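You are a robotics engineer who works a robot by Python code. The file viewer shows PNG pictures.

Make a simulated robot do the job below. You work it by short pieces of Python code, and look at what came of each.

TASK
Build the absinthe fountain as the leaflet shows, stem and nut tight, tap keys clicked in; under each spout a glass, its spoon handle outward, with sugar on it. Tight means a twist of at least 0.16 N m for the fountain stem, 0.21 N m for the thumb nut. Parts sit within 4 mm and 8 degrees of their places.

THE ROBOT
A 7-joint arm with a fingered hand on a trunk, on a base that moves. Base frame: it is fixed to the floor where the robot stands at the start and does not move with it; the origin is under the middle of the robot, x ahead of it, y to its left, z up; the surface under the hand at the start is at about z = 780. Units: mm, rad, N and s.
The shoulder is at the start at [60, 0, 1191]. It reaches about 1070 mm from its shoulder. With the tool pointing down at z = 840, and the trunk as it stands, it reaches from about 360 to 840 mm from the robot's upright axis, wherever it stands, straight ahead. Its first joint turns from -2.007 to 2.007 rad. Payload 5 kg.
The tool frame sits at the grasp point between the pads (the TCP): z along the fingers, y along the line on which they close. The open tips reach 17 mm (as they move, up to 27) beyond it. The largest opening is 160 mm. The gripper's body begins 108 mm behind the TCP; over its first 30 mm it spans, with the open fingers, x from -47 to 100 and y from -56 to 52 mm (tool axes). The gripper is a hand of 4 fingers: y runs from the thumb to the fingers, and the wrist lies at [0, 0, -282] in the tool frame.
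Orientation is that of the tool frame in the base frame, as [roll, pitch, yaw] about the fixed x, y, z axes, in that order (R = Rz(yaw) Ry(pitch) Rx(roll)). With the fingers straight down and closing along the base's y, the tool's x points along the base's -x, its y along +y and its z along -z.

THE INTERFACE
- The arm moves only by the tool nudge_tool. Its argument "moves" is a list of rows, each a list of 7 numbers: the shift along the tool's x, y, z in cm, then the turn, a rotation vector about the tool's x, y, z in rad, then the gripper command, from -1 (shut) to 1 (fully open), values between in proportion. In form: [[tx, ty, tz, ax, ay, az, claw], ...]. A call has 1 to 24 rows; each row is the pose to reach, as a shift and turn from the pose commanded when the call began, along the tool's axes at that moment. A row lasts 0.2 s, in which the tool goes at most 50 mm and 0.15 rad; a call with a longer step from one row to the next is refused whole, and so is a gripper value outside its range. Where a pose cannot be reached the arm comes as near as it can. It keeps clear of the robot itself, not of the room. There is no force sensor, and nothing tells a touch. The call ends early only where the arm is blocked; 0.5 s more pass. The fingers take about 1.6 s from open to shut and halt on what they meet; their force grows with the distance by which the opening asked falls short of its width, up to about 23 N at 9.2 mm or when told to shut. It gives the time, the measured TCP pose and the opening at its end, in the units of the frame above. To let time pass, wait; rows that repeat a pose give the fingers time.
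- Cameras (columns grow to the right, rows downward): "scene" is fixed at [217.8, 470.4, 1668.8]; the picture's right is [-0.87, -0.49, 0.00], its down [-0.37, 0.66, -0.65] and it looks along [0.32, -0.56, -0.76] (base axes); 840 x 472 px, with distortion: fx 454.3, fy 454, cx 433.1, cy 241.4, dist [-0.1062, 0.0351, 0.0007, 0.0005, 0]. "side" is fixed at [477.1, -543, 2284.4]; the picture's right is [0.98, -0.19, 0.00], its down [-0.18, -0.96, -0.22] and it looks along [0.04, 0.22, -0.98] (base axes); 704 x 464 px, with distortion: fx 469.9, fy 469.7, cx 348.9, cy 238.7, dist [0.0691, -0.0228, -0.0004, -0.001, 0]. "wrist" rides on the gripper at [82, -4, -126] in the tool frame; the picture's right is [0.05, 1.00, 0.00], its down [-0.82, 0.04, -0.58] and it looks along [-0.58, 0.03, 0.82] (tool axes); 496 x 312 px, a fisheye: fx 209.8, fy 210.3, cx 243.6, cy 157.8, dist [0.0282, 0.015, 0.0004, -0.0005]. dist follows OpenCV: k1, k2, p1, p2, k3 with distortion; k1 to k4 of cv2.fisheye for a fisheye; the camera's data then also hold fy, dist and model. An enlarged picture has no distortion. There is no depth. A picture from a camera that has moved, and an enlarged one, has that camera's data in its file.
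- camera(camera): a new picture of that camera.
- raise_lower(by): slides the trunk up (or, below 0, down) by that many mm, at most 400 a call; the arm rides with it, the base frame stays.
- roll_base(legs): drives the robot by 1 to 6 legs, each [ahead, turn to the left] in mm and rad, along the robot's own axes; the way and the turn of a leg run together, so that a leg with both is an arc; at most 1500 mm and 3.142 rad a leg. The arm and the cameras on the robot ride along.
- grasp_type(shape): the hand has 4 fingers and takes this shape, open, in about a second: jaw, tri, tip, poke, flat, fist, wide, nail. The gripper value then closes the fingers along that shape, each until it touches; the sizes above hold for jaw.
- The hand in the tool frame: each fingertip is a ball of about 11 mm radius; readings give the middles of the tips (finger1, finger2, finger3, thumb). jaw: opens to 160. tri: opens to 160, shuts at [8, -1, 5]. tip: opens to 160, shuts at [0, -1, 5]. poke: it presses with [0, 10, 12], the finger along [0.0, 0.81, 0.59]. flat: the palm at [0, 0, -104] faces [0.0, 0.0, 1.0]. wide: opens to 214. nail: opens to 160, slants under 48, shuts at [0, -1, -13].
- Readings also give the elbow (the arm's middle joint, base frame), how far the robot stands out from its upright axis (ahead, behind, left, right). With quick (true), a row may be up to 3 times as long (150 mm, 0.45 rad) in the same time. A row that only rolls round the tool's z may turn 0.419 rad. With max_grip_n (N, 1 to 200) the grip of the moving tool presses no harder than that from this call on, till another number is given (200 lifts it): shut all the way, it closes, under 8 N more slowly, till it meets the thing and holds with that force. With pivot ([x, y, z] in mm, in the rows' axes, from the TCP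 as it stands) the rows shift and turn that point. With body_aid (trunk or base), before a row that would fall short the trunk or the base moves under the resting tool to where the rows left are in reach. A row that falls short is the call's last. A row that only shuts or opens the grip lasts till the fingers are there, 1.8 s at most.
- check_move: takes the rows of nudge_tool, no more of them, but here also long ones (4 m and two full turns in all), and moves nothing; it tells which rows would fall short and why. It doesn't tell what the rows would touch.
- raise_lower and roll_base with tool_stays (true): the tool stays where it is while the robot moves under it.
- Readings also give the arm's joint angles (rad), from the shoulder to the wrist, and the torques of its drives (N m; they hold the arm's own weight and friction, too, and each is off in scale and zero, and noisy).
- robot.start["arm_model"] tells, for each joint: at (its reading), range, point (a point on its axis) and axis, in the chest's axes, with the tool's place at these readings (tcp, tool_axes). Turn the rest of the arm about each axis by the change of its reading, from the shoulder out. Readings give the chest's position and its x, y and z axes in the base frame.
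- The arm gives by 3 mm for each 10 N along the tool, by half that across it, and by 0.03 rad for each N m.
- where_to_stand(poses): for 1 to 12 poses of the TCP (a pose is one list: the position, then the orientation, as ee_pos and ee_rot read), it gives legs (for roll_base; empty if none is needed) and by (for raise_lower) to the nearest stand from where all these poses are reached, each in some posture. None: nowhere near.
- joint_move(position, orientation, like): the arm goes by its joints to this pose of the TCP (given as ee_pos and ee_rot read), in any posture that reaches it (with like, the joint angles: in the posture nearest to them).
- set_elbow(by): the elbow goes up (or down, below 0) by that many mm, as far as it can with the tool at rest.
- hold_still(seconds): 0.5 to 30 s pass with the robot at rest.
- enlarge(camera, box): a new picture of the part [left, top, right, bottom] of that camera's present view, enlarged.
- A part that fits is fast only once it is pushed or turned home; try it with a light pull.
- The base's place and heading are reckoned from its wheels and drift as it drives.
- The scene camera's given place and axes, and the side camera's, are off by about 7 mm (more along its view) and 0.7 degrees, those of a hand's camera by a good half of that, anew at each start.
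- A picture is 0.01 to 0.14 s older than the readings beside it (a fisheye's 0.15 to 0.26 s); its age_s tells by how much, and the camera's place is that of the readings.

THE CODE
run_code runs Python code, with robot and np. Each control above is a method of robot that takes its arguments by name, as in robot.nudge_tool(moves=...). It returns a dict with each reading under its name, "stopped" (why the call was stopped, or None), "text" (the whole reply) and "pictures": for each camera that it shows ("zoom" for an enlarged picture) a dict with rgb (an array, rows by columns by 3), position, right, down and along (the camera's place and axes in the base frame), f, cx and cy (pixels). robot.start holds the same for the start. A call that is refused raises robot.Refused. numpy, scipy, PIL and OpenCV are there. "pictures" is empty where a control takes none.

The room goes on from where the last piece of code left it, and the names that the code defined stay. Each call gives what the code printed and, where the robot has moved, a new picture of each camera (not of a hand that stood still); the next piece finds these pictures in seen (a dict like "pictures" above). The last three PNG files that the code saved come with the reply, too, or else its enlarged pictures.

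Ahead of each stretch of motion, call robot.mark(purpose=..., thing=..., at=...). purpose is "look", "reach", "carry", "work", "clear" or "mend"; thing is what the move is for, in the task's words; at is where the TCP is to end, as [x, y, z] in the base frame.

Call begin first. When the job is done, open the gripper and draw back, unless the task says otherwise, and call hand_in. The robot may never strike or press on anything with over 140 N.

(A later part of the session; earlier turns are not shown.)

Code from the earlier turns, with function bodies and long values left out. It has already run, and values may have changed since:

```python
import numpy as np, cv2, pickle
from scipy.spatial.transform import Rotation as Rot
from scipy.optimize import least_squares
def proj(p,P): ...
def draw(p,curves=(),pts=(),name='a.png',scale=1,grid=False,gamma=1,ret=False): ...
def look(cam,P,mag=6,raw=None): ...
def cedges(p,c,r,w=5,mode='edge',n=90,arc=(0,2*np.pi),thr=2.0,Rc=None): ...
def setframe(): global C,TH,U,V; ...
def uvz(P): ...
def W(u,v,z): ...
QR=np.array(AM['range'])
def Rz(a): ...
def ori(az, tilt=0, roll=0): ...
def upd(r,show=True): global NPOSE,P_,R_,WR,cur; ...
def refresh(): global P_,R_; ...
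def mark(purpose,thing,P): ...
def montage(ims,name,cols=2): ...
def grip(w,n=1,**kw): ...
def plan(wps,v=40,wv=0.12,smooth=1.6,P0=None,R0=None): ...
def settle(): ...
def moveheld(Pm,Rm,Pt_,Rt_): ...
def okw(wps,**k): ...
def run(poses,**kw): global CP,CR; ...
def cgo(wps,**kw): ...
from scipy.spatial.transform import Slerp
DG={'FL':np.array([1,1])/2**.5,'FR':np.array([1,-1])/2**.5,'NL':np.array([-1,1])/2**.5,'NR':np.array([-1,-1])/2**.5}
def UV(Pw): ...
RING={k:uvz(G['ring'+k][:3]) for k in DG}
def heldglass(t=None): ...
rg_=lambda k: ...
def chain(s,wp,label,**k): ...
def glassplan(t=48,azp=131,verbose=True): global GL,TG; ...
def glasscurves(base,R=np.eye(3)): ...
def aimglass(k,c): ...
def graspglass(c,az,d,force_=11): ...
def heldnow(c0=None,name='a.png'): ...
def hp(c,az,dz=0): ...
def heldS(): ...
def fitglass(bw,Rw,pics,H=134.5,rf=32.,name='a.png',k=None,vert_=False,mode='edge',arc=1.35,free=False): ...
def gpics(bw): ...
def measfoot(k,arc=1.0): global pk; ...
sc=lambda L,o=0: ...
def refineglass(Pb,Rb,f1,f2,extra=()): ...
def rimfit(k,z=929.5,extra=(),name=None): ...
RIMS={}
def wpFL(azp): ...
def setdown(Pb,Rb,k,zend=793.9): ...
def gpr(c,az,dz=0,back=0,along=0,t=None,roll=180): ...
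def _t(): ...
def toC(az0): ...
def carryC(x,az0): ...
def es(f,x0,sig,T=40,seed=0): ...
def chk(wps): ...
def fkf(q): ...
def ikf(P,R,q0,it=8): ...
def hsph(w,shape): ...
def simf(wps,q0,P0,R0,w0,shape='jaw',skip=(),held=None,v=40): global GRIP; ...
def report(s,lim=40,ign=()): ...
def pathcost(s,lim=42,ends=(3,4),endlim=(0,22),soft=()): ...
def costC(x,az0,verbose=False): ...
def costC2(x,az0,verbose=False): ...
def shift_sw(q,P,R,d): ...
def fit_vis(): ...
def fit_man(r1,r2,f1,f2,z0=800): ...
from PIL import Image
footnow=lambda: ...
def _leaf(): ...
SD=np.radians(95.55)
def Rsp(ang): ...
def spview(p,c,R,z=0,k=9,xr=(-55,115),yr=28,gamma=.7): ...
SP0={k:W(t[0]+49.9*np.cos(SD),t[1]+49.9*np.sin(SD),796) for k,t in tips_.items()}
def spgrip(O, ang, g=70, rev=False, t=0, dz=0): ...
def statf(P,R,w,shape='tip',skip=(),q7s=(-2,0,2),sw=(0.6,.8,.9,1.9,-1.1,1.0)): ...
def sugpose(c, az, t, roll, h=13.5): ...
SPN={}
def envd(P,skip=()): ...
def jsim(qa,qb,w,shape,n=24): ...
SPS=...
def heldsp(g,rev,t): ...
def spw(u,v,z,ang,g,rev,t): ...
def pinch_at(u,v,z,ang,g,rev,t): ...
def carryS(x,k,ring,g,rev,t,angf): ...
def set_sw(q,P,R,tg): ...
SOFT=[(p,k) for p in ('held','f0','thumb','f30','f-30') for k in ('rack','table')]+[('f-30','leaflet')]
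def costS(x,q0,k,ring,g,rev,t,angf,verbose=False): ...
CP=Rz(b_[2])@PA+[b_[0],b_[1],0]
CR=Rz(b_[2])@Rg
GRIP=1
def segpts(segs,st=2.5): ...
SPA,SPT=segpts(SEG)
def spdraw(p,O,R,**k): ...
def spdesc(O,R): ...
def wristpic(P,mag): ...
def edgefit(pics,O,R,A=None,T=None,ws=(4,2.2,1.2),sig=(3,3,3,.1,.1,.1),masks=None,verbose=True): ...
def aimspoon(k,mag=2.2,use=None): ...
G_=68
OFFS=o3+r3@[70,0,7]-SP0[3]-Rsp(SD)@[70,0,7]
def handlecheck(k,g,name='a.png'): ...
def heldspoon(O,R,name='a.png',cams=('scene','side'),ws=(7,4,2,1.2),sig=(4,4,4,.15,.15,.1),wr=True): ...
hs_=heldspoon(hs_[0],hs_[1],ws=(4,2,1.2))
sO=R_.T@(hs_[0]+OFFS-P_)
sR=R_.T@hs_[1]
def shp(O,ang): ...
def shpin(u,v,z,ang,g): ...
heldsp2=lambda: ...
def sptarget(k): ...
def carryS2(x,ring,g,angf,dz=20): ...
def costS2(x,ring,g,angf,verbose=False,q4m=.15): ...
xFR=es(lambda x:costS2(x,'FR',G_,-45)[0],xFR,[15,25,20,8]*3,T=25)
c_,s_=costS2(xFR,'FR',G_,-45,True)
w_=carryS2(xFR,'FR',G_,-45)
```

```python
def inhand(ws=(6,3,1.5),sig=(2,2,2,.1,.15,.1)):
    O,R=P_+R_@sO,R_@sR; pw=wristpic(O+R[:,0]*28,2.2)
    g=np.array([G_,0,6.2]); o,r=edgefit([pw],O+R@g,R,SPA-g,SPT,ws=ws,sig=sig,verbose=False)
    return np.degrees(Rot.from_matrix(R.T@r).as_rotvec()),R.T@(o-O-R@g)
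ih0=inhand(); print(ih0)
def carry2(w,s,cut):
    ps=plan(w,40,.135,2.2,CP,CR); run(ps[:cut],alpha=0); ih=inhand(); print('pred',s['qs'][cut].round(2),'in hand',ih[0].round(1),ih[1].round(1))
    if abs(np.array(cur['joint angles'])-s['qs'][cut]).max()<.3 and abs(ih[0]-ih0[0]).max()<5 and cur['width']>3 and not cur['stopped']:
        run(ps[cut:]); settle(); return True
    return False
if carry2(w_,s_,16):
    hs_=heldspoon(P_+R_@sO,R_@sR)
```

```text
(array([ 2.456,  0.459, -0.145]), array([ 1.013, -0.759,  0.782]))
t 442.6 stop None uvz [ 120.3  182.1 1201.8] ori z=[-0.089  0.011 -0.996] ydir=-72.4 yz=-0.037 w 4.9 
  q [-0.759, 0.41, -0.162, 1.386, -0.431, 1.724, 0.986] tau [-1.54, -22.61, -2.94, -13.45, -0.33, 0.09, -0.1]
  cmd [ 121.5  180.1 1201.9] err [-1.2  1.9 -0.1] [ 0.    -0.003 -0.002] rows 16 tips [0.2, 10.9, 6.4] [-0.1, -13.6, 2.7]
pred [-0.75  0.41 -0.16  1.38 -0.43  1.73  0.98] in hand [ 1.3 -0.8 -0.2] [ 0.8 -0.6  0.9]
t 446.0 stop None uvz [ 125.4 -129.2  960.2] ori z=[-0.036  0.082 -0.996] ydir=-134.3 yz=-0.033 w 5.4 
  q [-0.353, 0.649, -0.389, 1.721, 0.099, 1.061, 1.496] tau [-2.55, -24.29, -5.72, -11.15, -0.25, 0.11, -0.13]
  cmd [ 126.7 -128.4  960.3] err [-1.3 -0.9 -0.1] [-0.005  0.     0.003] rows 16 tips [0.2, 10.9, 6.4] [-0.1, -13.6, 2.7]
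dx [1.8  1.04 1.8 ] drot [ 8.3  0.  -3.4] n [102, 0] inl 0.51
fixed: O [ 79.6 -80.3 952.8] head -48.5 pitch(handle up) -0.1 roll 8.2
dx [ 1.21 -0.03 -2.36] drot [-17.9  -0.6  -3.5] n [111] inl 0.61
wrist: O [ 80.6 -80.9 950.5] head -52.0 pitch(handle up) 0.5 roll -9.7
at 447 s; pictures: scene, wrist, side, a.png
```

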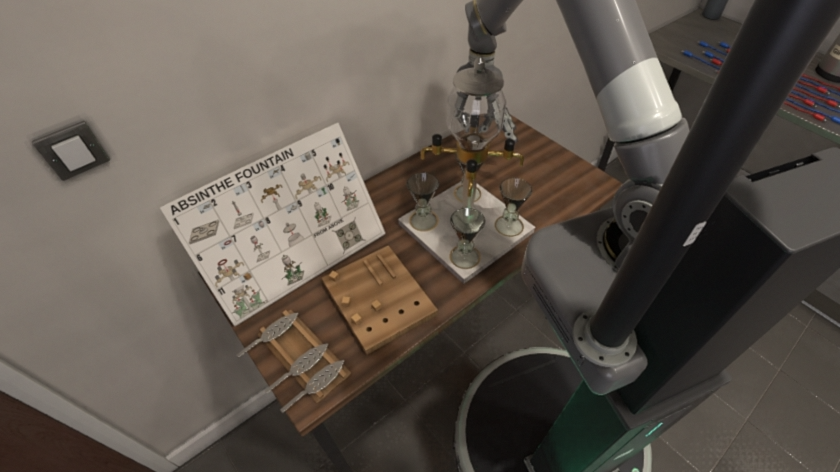

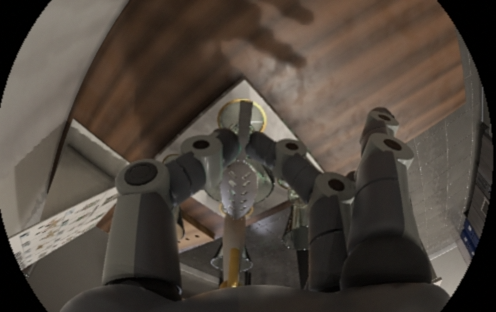

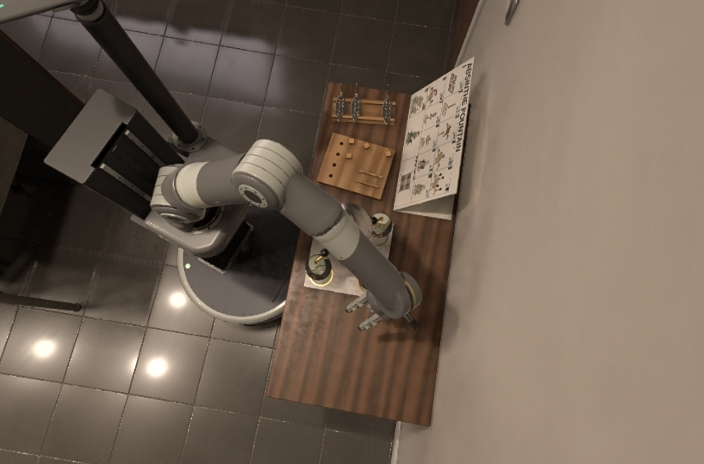

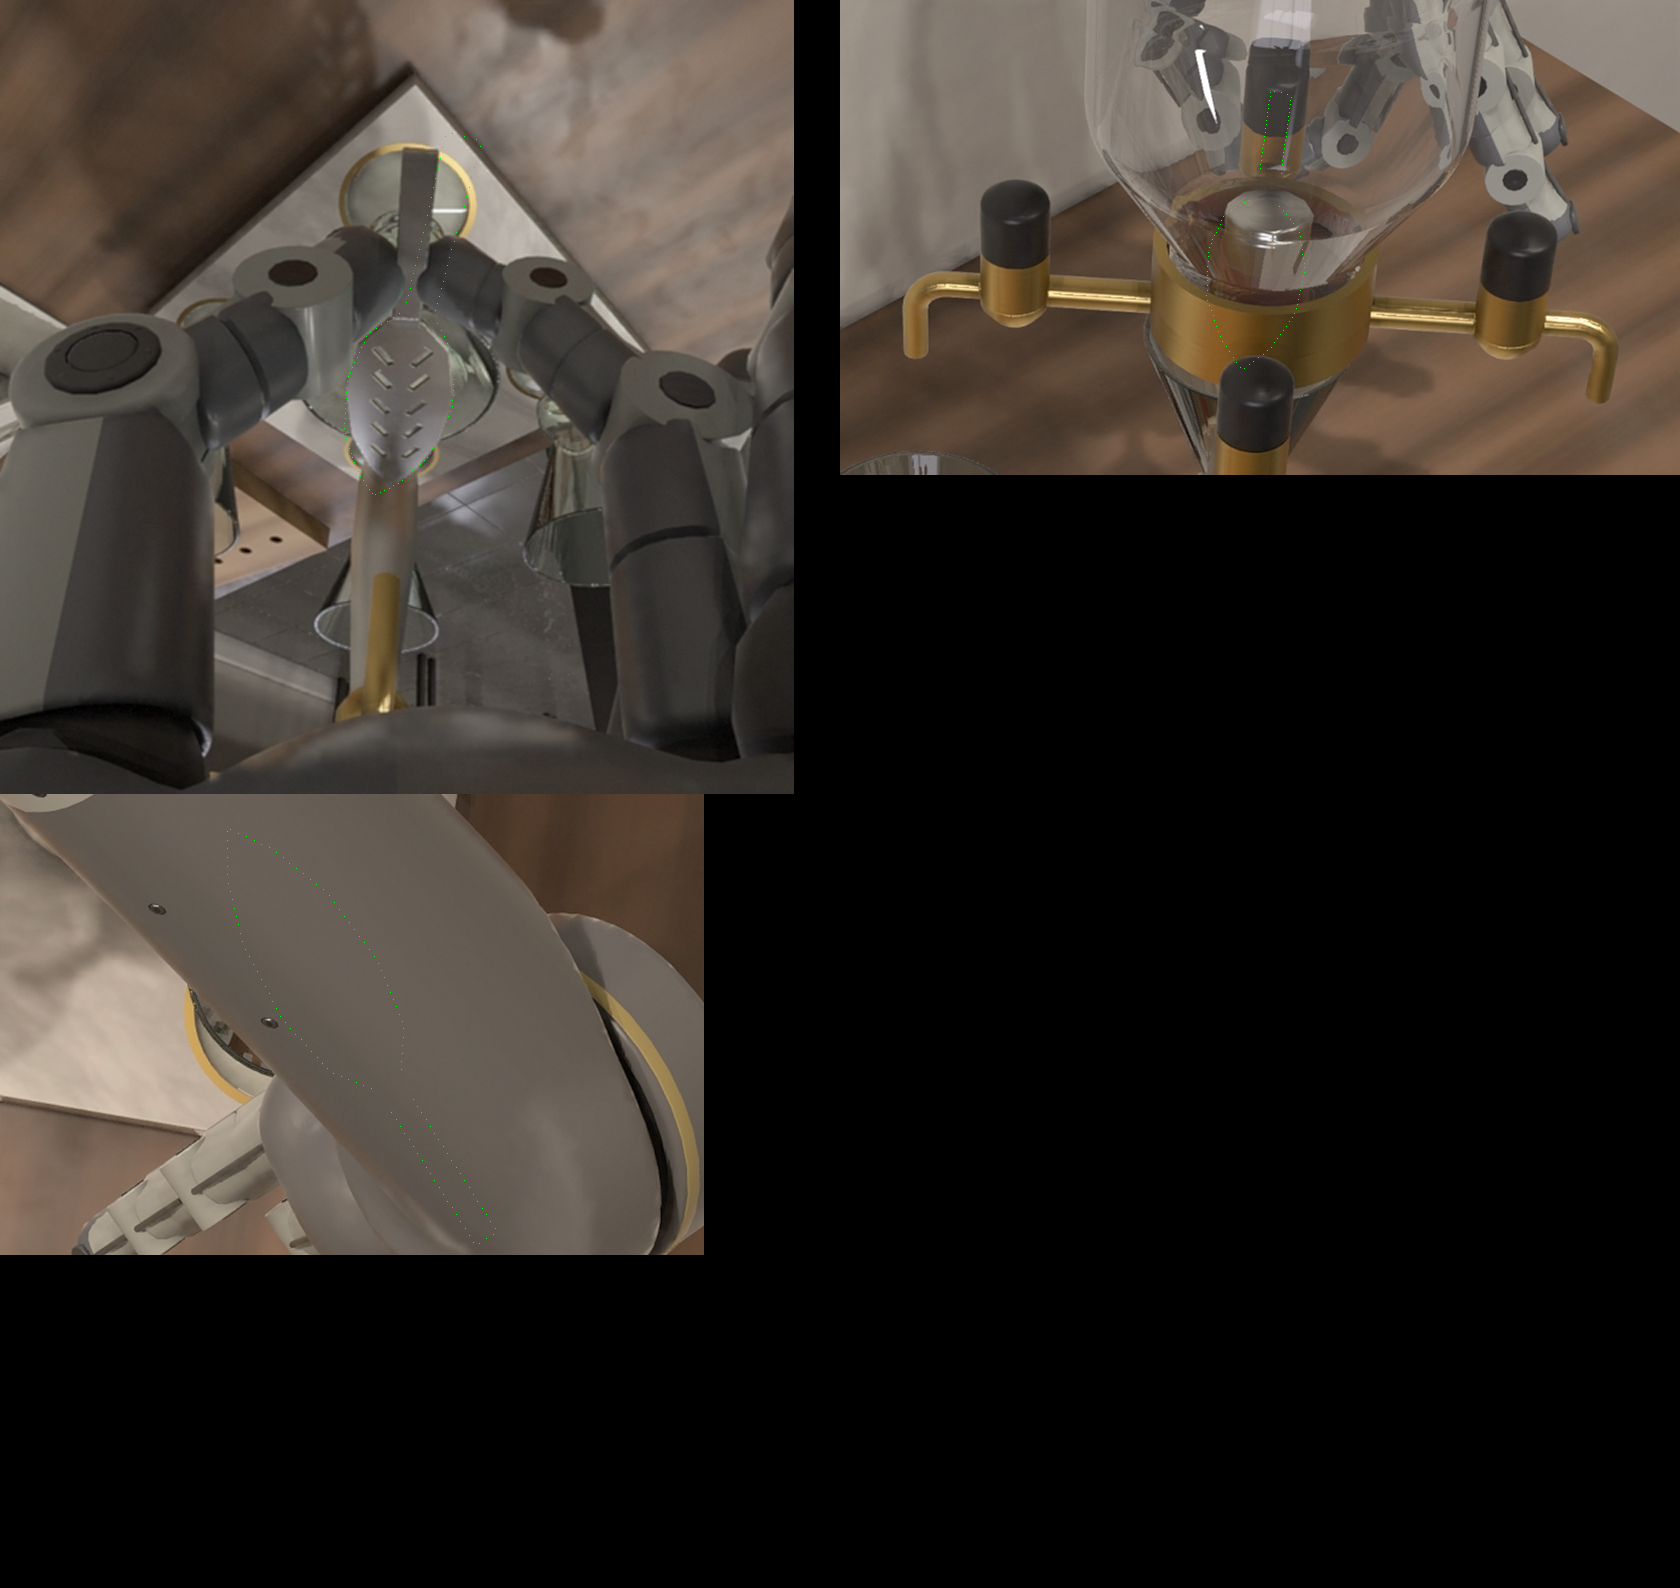

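```python
def circseg(c,r,n=48):
    a=np.arange(n)*2*np.pi/n; return c+r*np.c_[np.cos(a),np.sin(a),0*a],np.c_[-np.sin(a),np.cos(a),0*a]
def worldmodel(k):
    A=[];T=[]
    cs=[W(125,125,799.4),W(125,-125,799.4),W(-125,-125,799.4),W(-125,125,799.4)]
    a,t=segpts([(cs[i],cs[(i+1)%4]) for i in range(4)],5); A.append(a);T.append(t)
    for j in RING:
        a,t=circseg(W(*RING[j]),RRING,48); A.append(a);T.append(t)
        a,t=circseg(RIMS[j],38.7,60); A.append(a);T.append(t)
    return np.vstack(A),np.vstack(T)
# ring outer radius from the scene camera
pN=look('scene',W(*RING['NL']),12)
for rr in (36.,36.5,37,37.5):
    uv=cedges(pN,W(*RING['NL']),rr,8,'up',60,(0,2*np.pi),.5,np.eye(3)) if False else None
RRING=37.0
pw=wristpic(sptarget('FR')+[0,0,-10],2.0)
A_,T_=worldmodel('FR')
Image.fromarray(draw(pw,[A_,P_+R_@sO+SPA@(R_@sR).T],ret=True,gamma=.7,scale=2.8)).save('a.png')
Image.fromarray(draw(pN,[A_],ret=True,gamma=.7,scale=1.2)).save('b.png')
print(inhand(ws=(3,1.5)))
```

```text
(array([ 0.854, -3.126, -0.429]), array([ 0.063, -0.77 ,  0.033]))
at 447 s; pictures: a.png, b.png
```

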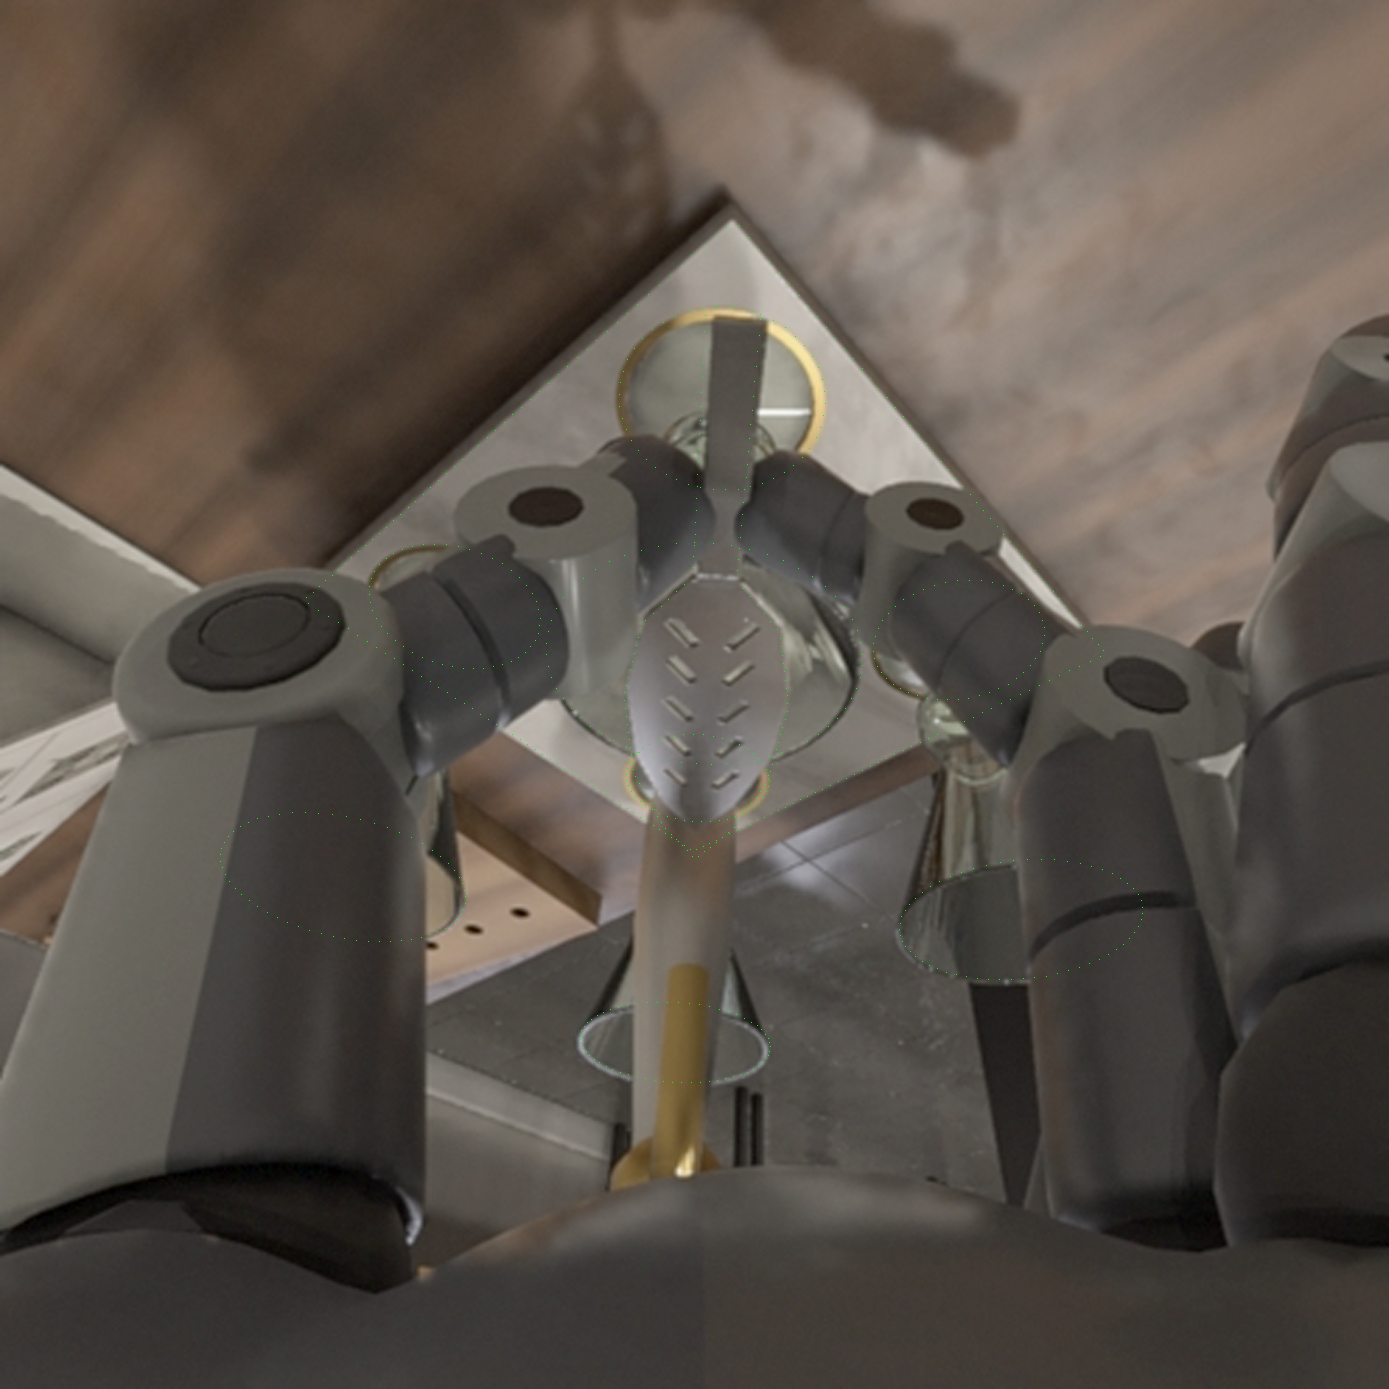

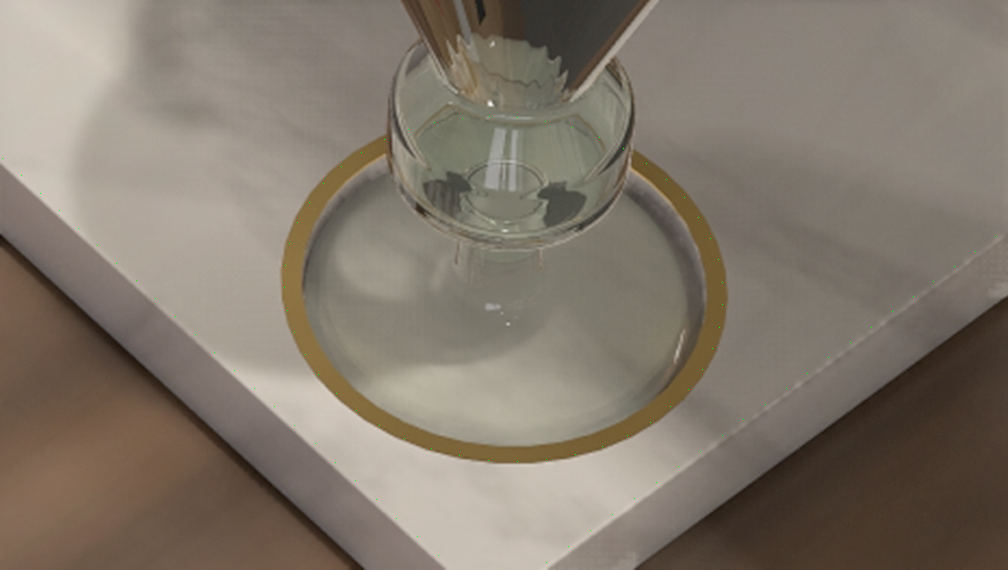

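```python
RRING=37.5
def handmask(p):
    # True where a world point is not hidden by the hand's spheres or the spoon
    def m(A,uv,p=p):
        h,_=hsph(max(cur['width'],8),cur['shape'] if cur['shape']!='nail' else 'tip'); c=P_+h[:,:3]@R_.T; pc=proj(p,c); rr=p['f']*(h[:,3]+1)/np.linalg.norm(c-p['position'],axis=1)*1.1
        vis=(c-p['position'])@np.array(p['along'])>25
        return (np.linalg.norm(uv[:,None]-pc[None,vis],axis=2)>rr[vis]).all(1)
    return m
def worldfit(k,pw,show=None,extra=None):
    O=sptarget(k); A,T=worldmodel(k)
    hm=handmask(pw); mk=hm if extra is None else (lambda A,uv:hm(A,uv)&extra(A,uv))
    o,r=edgefit([pw],O,np.eye(3),A-O,T,ws=(4,2.5,1.5),sig=(3,3,2,.006,.006,.006),masks=[mk])
    print('world offset (uvz)',(Rz(-TH)@(o-O)).round(1)); return o,r,o+(A-O)@r.T
SLOT=np.array([(x,s*5.95,0) for s in (1,-1) for x in (31.1,19.0,5.0,-9.2,-23.4)])
def slotfit(pw,O,R,uvs,pts):
    g=np.array([G_,0,6.2]); pin=O+R@g
    ps=lambda x:(pin+R@x[:3],R@Rot.from_rotvec(x[3:]).as_matrix())
    s=least_squares(lambda x:np.r_[(proj(pw,ps(x)[0]+(pts-g)@ps(x)[1].T)-uvs).ravel()/.6,x/[1.5,1.5,1,.07,.15,.1]],np.zeros(6),x_scale=[1,1,1,.01,.01,.01])
    p,r=ps(s.x); print('pinch shift',s.x[:3].round(1),'rot',np.degrees(s.x[3:]).round(1),'rms px %.2f'%(np.std(s.fun[:-6])*.6)); return p-r@g,r
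oW,rW,AW=worldfit('FR',pw)
O_,Rr_=P_+R_@sO,R_@sR; print((proj(pw,O_+SLOT@Rr_.T)*2.8).round(0).tolist())
uv_=np.array([(682,632),(681,671),(679,709),(677,745),(676,778),(743,635),(739,673),(733,711),(729,747),(724,780),(714,317),(767,321)])/2.8
uv_=uv_+(.5/2.8-.5)
o_,r_=slotfit(pw,O_,Rr_,uv_,np.vstack([SLOT,[(106.1,4,7),(106.1,-4,7)]])); print(spdesc(o_,r_),'target in reading frame',uvz(oW).round(1))
Image.fromarray(draw(pw,[AW,o_+np.vstack([SPA,SLOT])@r_.T],ret=True,gamma=.7,scale=2.8)[150:1150,300:1150]).save('a.png')
```

```text
dx [ 1.09 -1.07  2.28] drot [ 0.1  0.  -0. ] n [338] inl 0.71
world offset (uvz) [ 1.4 -0.6  2.3]
[[680.0, 639.0], [678.0, 679.0], [677.0, 721.0], [675.0, 761.0], [674.0, 797.0], [738.0, 643.0], [734.0, 682.0], [730.0, 725.0], [726.0, 764.0], [722.0, 800.0]]
pinch shift [-0.1 -0.9  0.4] rot [ 1.8 -3.7 -0.3] rms px 0.35
O [ 77.8 -80.2 947.1] head -45.5 pitch(handle up) 3.8 roll 1.7 target in reading frame [ 80.  -79.5 933.3]
at 447 s; pictures: a.png
```

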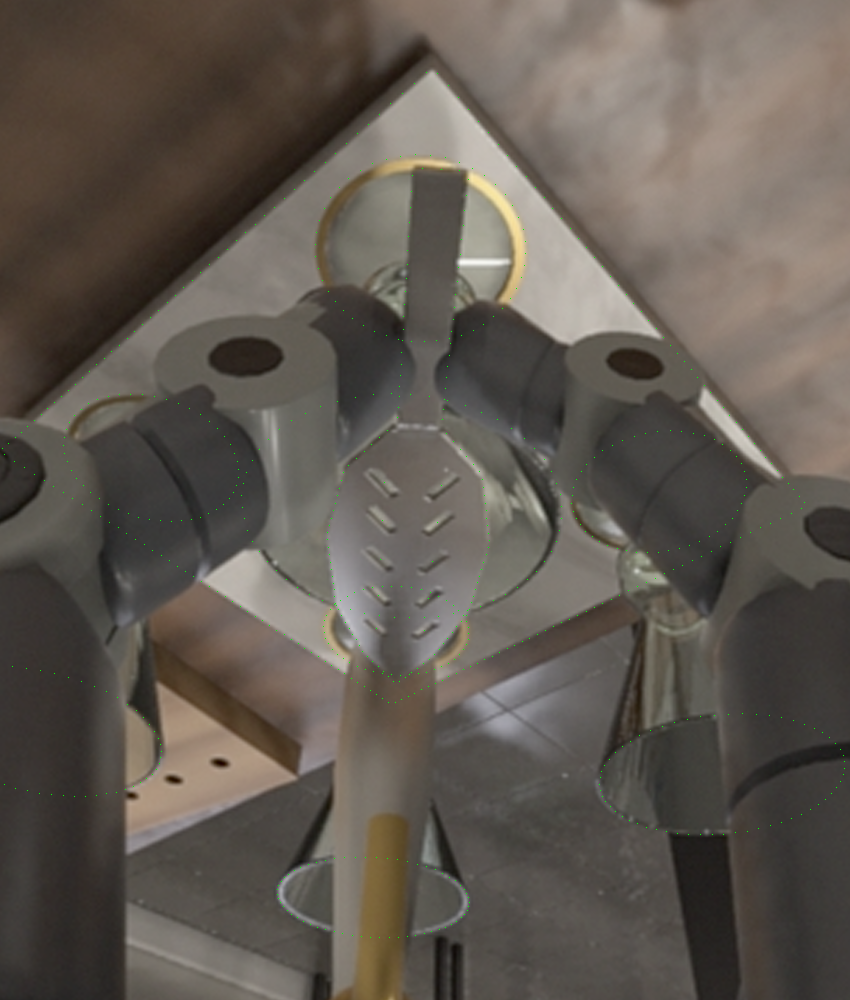

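```python
sO=R_.T@(o_-P_); sR=R_.T@r_
def layspoon(tgt,ang,pitch=0.8):
    Rt=Rsp(np.radians(ang))@Rot.from_rotvec([0,-np.radians(pitch),0]).as_matrix()
    Pn,Rn=moveheld(P_+R_@sO,R_@sR,tgt,Rt); Pn=Pn+.5*(P_-CP)
    sl=Slerp([0,1],Rot.from_matrix([CR,Rn])); d=Pn-CP
    rows=[(CP+d*[a,a,0]+[0,0,z],sl(a).as_matrix(),GRIP) for a,z in ((.45,d[2]*.25),(.9,d[2]*.5),(1,d[2]+4.5),(1,d[2]+2),(1,d[2]+.6),(1,d[2]))]
    run(rows,alpha=0); settle(); print(spdesc(P_+R_@sO,R_@sR))
TGT=oW+[0,0,-.8]
layspoon(TGT,-45)
def showplace(k):
    global pw,oW,AW
    pw=wristpic(sptarget(k)+[0,0,-10],2.0); oW,rW,AW=worldfit(k,pw); O,R=P_+R_@sO,R_@sR
    c=proj(pw,O+R[:,0]*30)*2.8; l,t=int(max(c[0]-425,0)),int(max(c[1]-425,0))
    Image.fromarray(draw(pw,[AW,O+np.vstack([SPA,SLOT])@R.T],ret=True,gamma=.7,scale=2.8)[t:t+850,l:l+850]).save('a.png'); print('crop',l,t,'target',uvz(oW).round(1)); return l,t
lt_=showplace('FR')
```

```text
t 448.0 stop None uvz [ 128.8 -127.8  942.6] ori z=[-0.087  0.104 -0.991] ydir=-134.3 yz=-0.013 w 5.4 
  q [-0.337, 0.716, -0.377, 1.656, 0.082, 1.127, 1.482] tau [-1.51, -25.14, -6.0, -11.1, -0.06, 0.03, -0.07]
  cmd [ 129.2 -128.1  942.1] err [-0.4  0.3  0.5] [ 0.001 -0.006 -0.004] rows 6 tips [0.2, 10.9, 6.4] [-0.1, -13.6, 2.7]
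O [ 80.3 -78.7 932.5] head -45.1 pitch(handle up) 0.9 roll 0.4
dx [ 1.59 -1.56  2.02] drot [-0.1 -0.   0. ] n [349] inl 0.7
world offset (uvz) [ 2.  -0.9  2. ]
crop 272 151 target [ 80.6 -79.8 933. ]
at 449 s; pictures: scene, wrist, side, a.png
```

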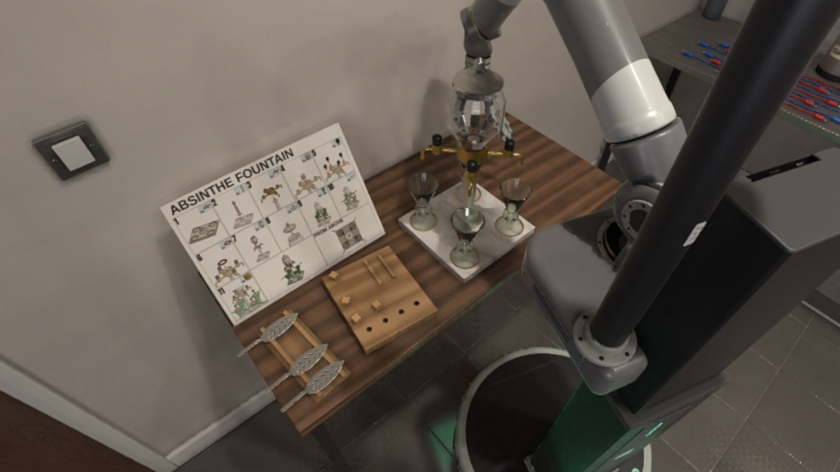

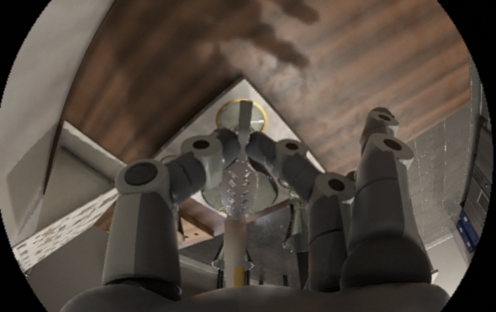

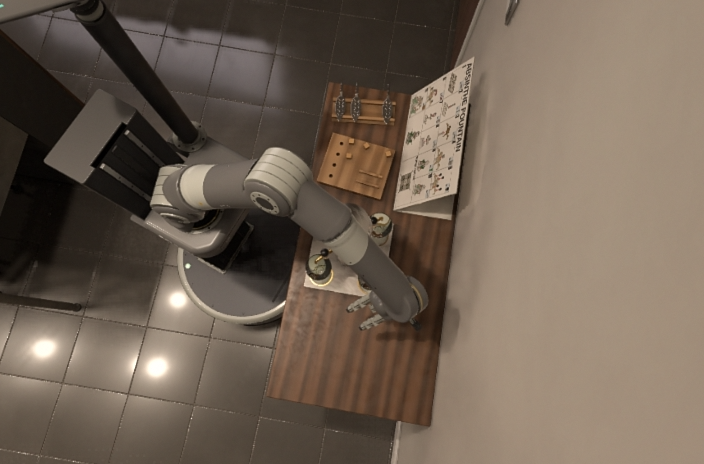

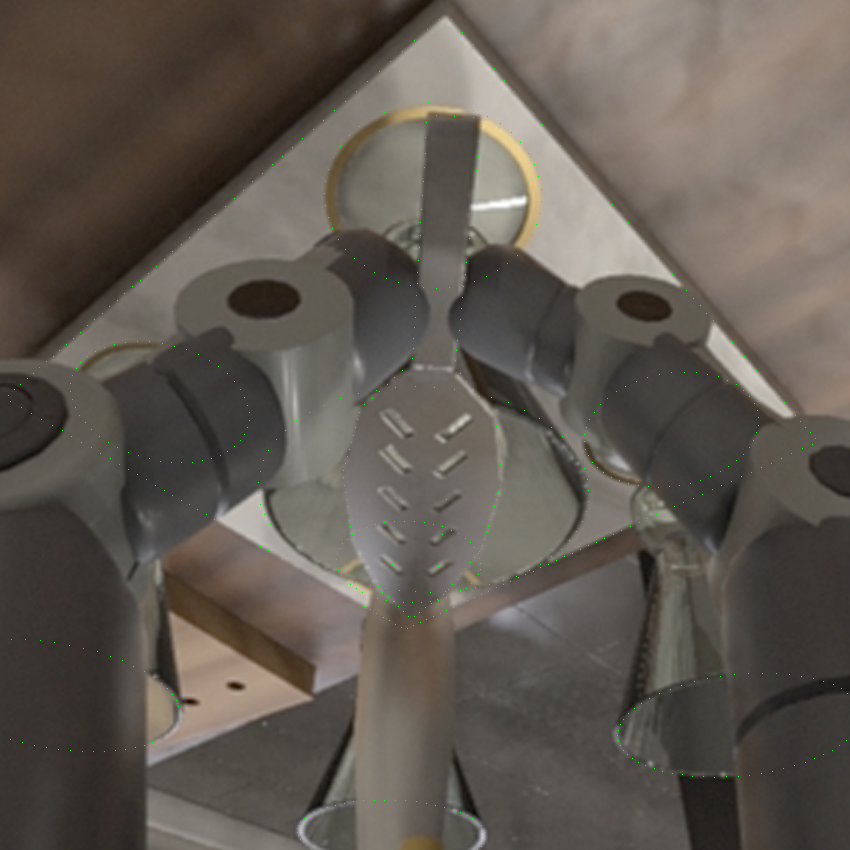

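```python
mark('clear','spoon',CP+[0,0,60])
grip(30)
def placedspoon(k,ang,name='a.png'):
    pw=wristpic(sptarget(k)+[0,0,-5],2.2); oW,rW,AW=worldfit(k,pw); R=Rsp(np.radians(ang)); hm=handmask(pw)
    o,r=edgefit([pw],oW,R,ws=(3,2,1.2),sig=(3,3,.3,.004,.004,.05),masks=[lambda A,uv:hm(A,uv)|(A[:,0]>50)|(A[:,0]<30)])
    print('spoon',spdesc(o-(oW-sptarget(k)),r),'rim',uvz(RIMS[k]).round(1))
    Image.fromarray(draw(pw,[AW,o+np.vstack([SPA,SLOT])@r.T],ret=True,gamma=.7,scale=2.6)[100:1000,200:1100]).save(name); return o-(oW-sptarget(k)),r
PLACED={}; PLACED['FR']=placedspoon('FR',-45)
```

```text
t 450.0 stop None uvz [ 129.  -127.7  942.5] ori z=[-0.087  0.104 -0.991] ydir=-134.3 yz=-0.013 w 31.4 
  q [-0.337, 0.716, -0.377, 1.656, 0.082, 1.129, 1.482] tau [-1.63, -25.97, -5.67, -10.18, -0.14, 0.03, -0.06]
  cmd [ 129.2 -128.1  942.1] err [-0.2  0.4  0.4] [ 0.001 -0.006 -0.004] rows 1 tips [-0.1, 24.9, 6.1] [-0.5, -27.1, 3.7]
dx [ 1.19 -1.18  1.75] drot [-0.1 -0.1  0. ] n [387] inl 0.67
world offset (uvz) [ 1.5 -0.7  1.8]
dx [ 0.7   0.17 -0.02] drot [-0.  -0.1  0.3] n [119] inl 0.77
spoon O [ 79.2 -79.2 931. ] head -44.7 pitch(handle up) 0.1 roll -0.0 rim [ 78.9 -79.4 929.2]
at 450 s; pictures: scene, wrist, side, a.png
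```

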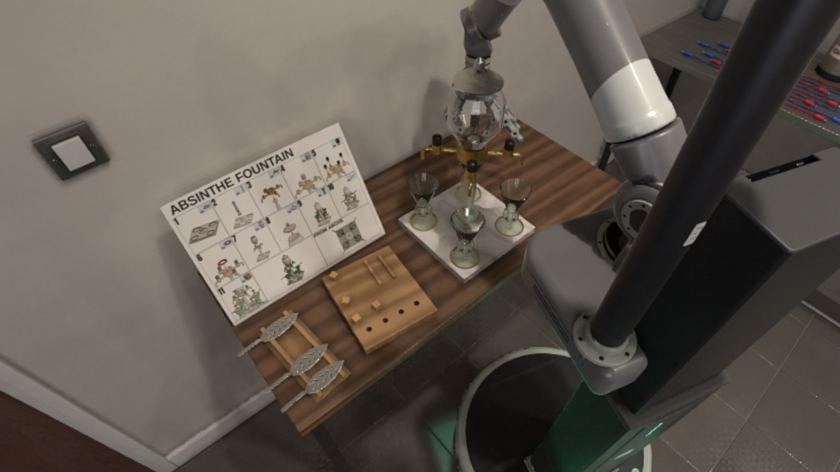

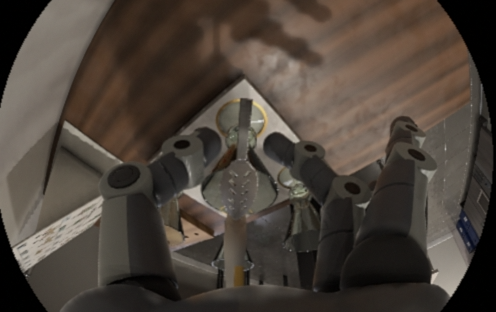

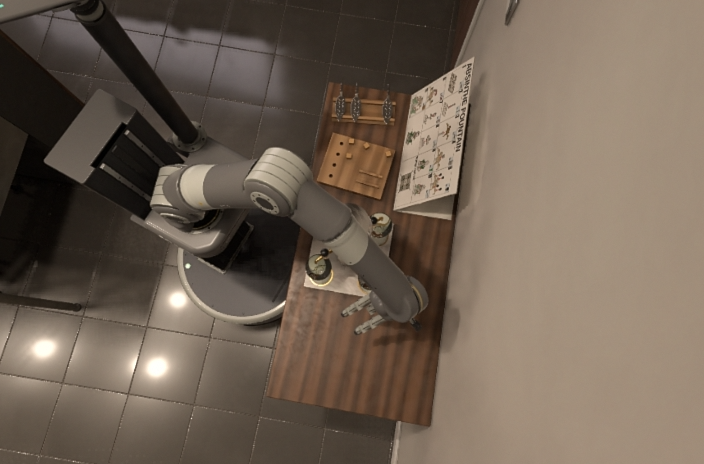

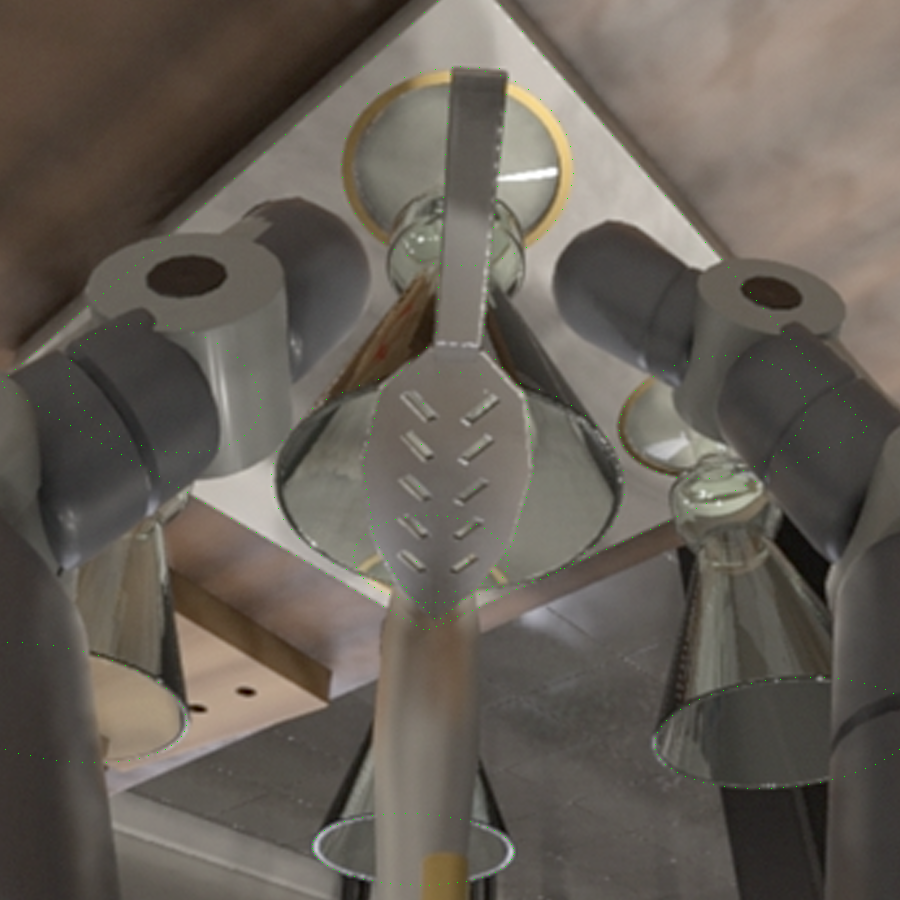

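```python
def addspoon(k): SPN[k]=(np.r_[DG[k]*158,935],np.r_[DG[k]*213,937])
addspoon('FR'); LEFT=[1,2,4]
def backS(x,ring,k,g,rev,t,tm=0):
    d=Rz(TH)@np.r_[DG[ring],0]; Pg,Rg=spgrip(SP0[k]+OFFS,95.55,g,rev,t)
    w=[(CP+[0,0,38]+d*10,CR,30,14)]
    for i in range(len(x)//4):
        u,v,z,a=x[4*i:4*i+4]; w.append((W(u,v,z),ori(a+180,tm,180 if rev else 0),30))
    return w+[(Pg+[0,0,34],Rg,28,None) [:3],(Pg,Rg,26,10)]
def costB(x,ring,k,g,rev,t,tm=0,verbose=False):
    s=simf(backS(x,ring,k,g,rev,t,tm),cur['joint angles'],CP,CR,30,shape='tip')
    if verbose: report(s,45,ign=SOFT)
    s2=dict(s); q=s['qs']; mm=np.minimum(q-QR[:,0],QR[:,1]-q); mm[:,3]+=.15; s2['marg']=mm.min(1)
    return pathcost(s2,lim=42,ends=(4,6),endlim=(-50,-50),soft=SOFT)+50*max(0,.25-q[:,1].min())+40*max(0,.3-abs(q[:,5]).min()),s
xB=es(lambda x:costB(x,'FR',1,G_,0,-6)[0],[185,-110,1050,-45, 170,10,1170,-20, 90,190,1190,20],[20,30,25,12]*3,T=30); c_,s_=costB(xB,'FR',1,G_,0,-6,verbose=True)
w_=backS(xB,'FR',1,G_,0,-6); print(okw(w_))
```

```text
evals 484 cost 34.8 [ 166.  -87. 1054.  -22.  158.   39. 1107.   -0.  131.  179. 1109.   21.]
rows 32 err 0.3 marg 0.69 q [-1.27  0.97  0.21  1.55 -0.38  0.65  0.96] sw 10 dqmax 0.07 [(8, 0, 'f0/spoonFR'), (11, 0, 'thumb/spoonFR'), (26, 0, 'f0/FR'), (27, 0, 'thumb/FR'), (45, 8, 'box/stem')]
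(True, 'every row is in reach')
at 450 s; pictures: scene, wrist, side
```

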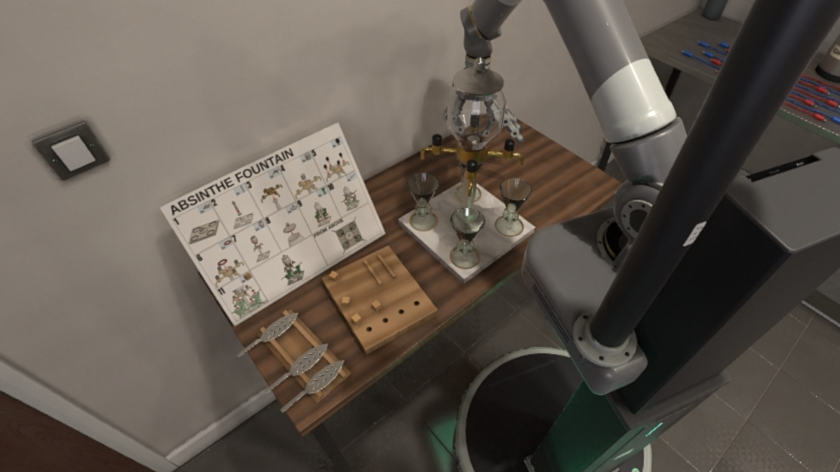

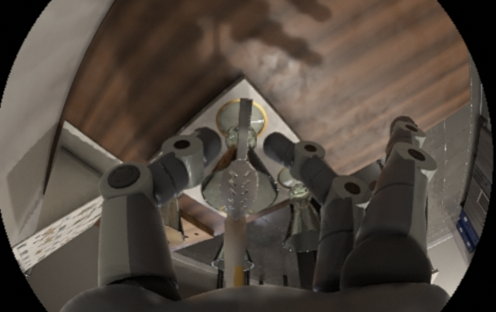

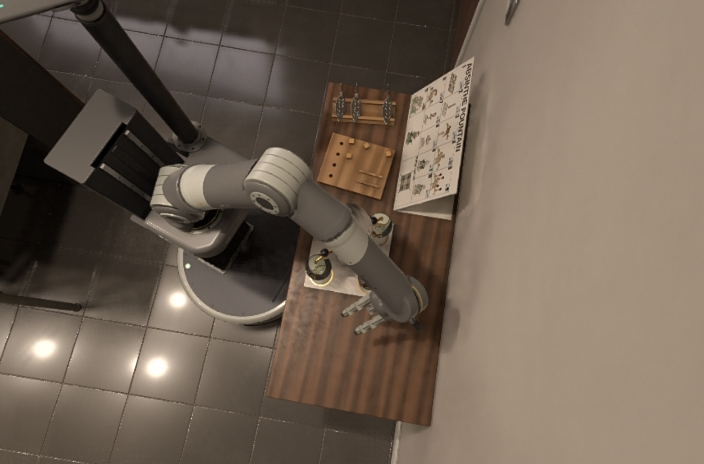

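```python
G_=73
c_,s_=costB(xB,'FR',1,G_,0,-4,verbose=True); w_=backS(xB,'FR',1,G_,0,-4)
def goback(w,s,cut,thing):
    ok,t=okw(w); assert ok,t
    ps=plan(w,40,.135,2.2,CP,CR); mark('reach',thing,w[-1][0]); run(ps[:cut],alpha=0); print('pred',s['qs'][cut].round(2))
    assert abs(np.array(cur['joint angles'])-s['qs'][cut]).max()<.3 and not cur['stopped']
    run(ps[cut:],alpha=.4); settle()
goback(w_,s_,12,'spoon')
def handlecheck(k,g,name='a.png'):
    O=SP0[k]+OFFS; R=Rsp(SD); pw=wristpic(O+R[:,0]*40,2.2); hm=handmask(pw)
    A=np.vstack([SPA+(SP0[j]-SP0[k])@R for j in LEFT]); T=np.vstack([SPT]*len(LEFT))
    o,r=edgefit([pw],O,R,A,T,sig=(2,2,.7,.005,.005,.02),masks=[lambda A,uv:hm(A,uv)|(abs(A[:,1])<20)])
    h=R_.T@(o+r@[g,0,6.2]-P_); print('handle mid in tool',h.round(1),'tips',cur['fingertips'])
    ps=look('scene',SP0[k]+R[:,0]*g,9); pd=look('side',SP0[k]+R[:,0]*g,10)
    montage([draw(pw,[o+A@r.T],ret=True,gamma=.75,scale=1.6),spdraw(pd,SP0[k],R)],name,2); return h
h_=handlecheck(1,G_)
```

```text
rows 32 err 0.3 marg 0.66 q [-1.29  0.99  0.21  1.5  -0.41  0.72  0.96] sw 10 dqmax 0.07 [(8, 0, 'f0/spoonFR'), (11, 0, 'thumb/spoonFR'), (26, 0, 'f0/FR'), (27, 0, 'thumb/FR'), (45, 8, 'box/stem')]
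t 452.9 stop None uvz [ 142.   105.3 1111.8] ori z=[-0.001 -0.003 -1.   ] ydir=-80.7 yz=0.003 w 31.5 
  q [-0.679, 0.415, -0.202, 1.62, -0.281, 1.316, 1.155] tau [-1.58, -21.69, -2.75, -13.29, -0.2, -0.04, -0.14]
  cmd [ 145.6  103.7 1107.9] err [-3.6  1.6  3.9] [-0.003  0.001 -0.001] rows 12 tips [-0.1, 24.9, 6.1] [-0.5, -27.1, 3.7]
pred [-0.67  0.42 -0.2   1.61 -0.28  1.31  1.15]
t 457.1 stop None uvz [-126.6  573.   809.1] ori z=[-0.007  0.073 -0.997] ydir=5.4 yz=-0.001 w 26.1 
  q [-1.292, 0.991, 0.202, 1.496, -0.407, 0.714, 0.958] tau [-1.77, -29.59, 0.24, -10.46, -0.13, -0.43, -0.07]
  cmd [-126.8  571.6  807.7] err [0.2 1.4 1.4] [ 0.003  0.001 -0.003] rows 20 tips [-0.1, 24.1, 6.5] [-0.1, -26.3, 4.1]
dx [-0.25 -0.62  1.08] drot [-0.2  0.3 -0.2] n [203] inl 0.73
handle mid in tool [-1.8 -0.5  5.5] tips [[29.8, 121.9, -12.2], [-0.1, 24.1, 6.5], [-30.0, 122.1, -12.3], [-0.1, -26.3, 4.1]]
at 458 s; pictures: scene, wrist, side, a.png
```

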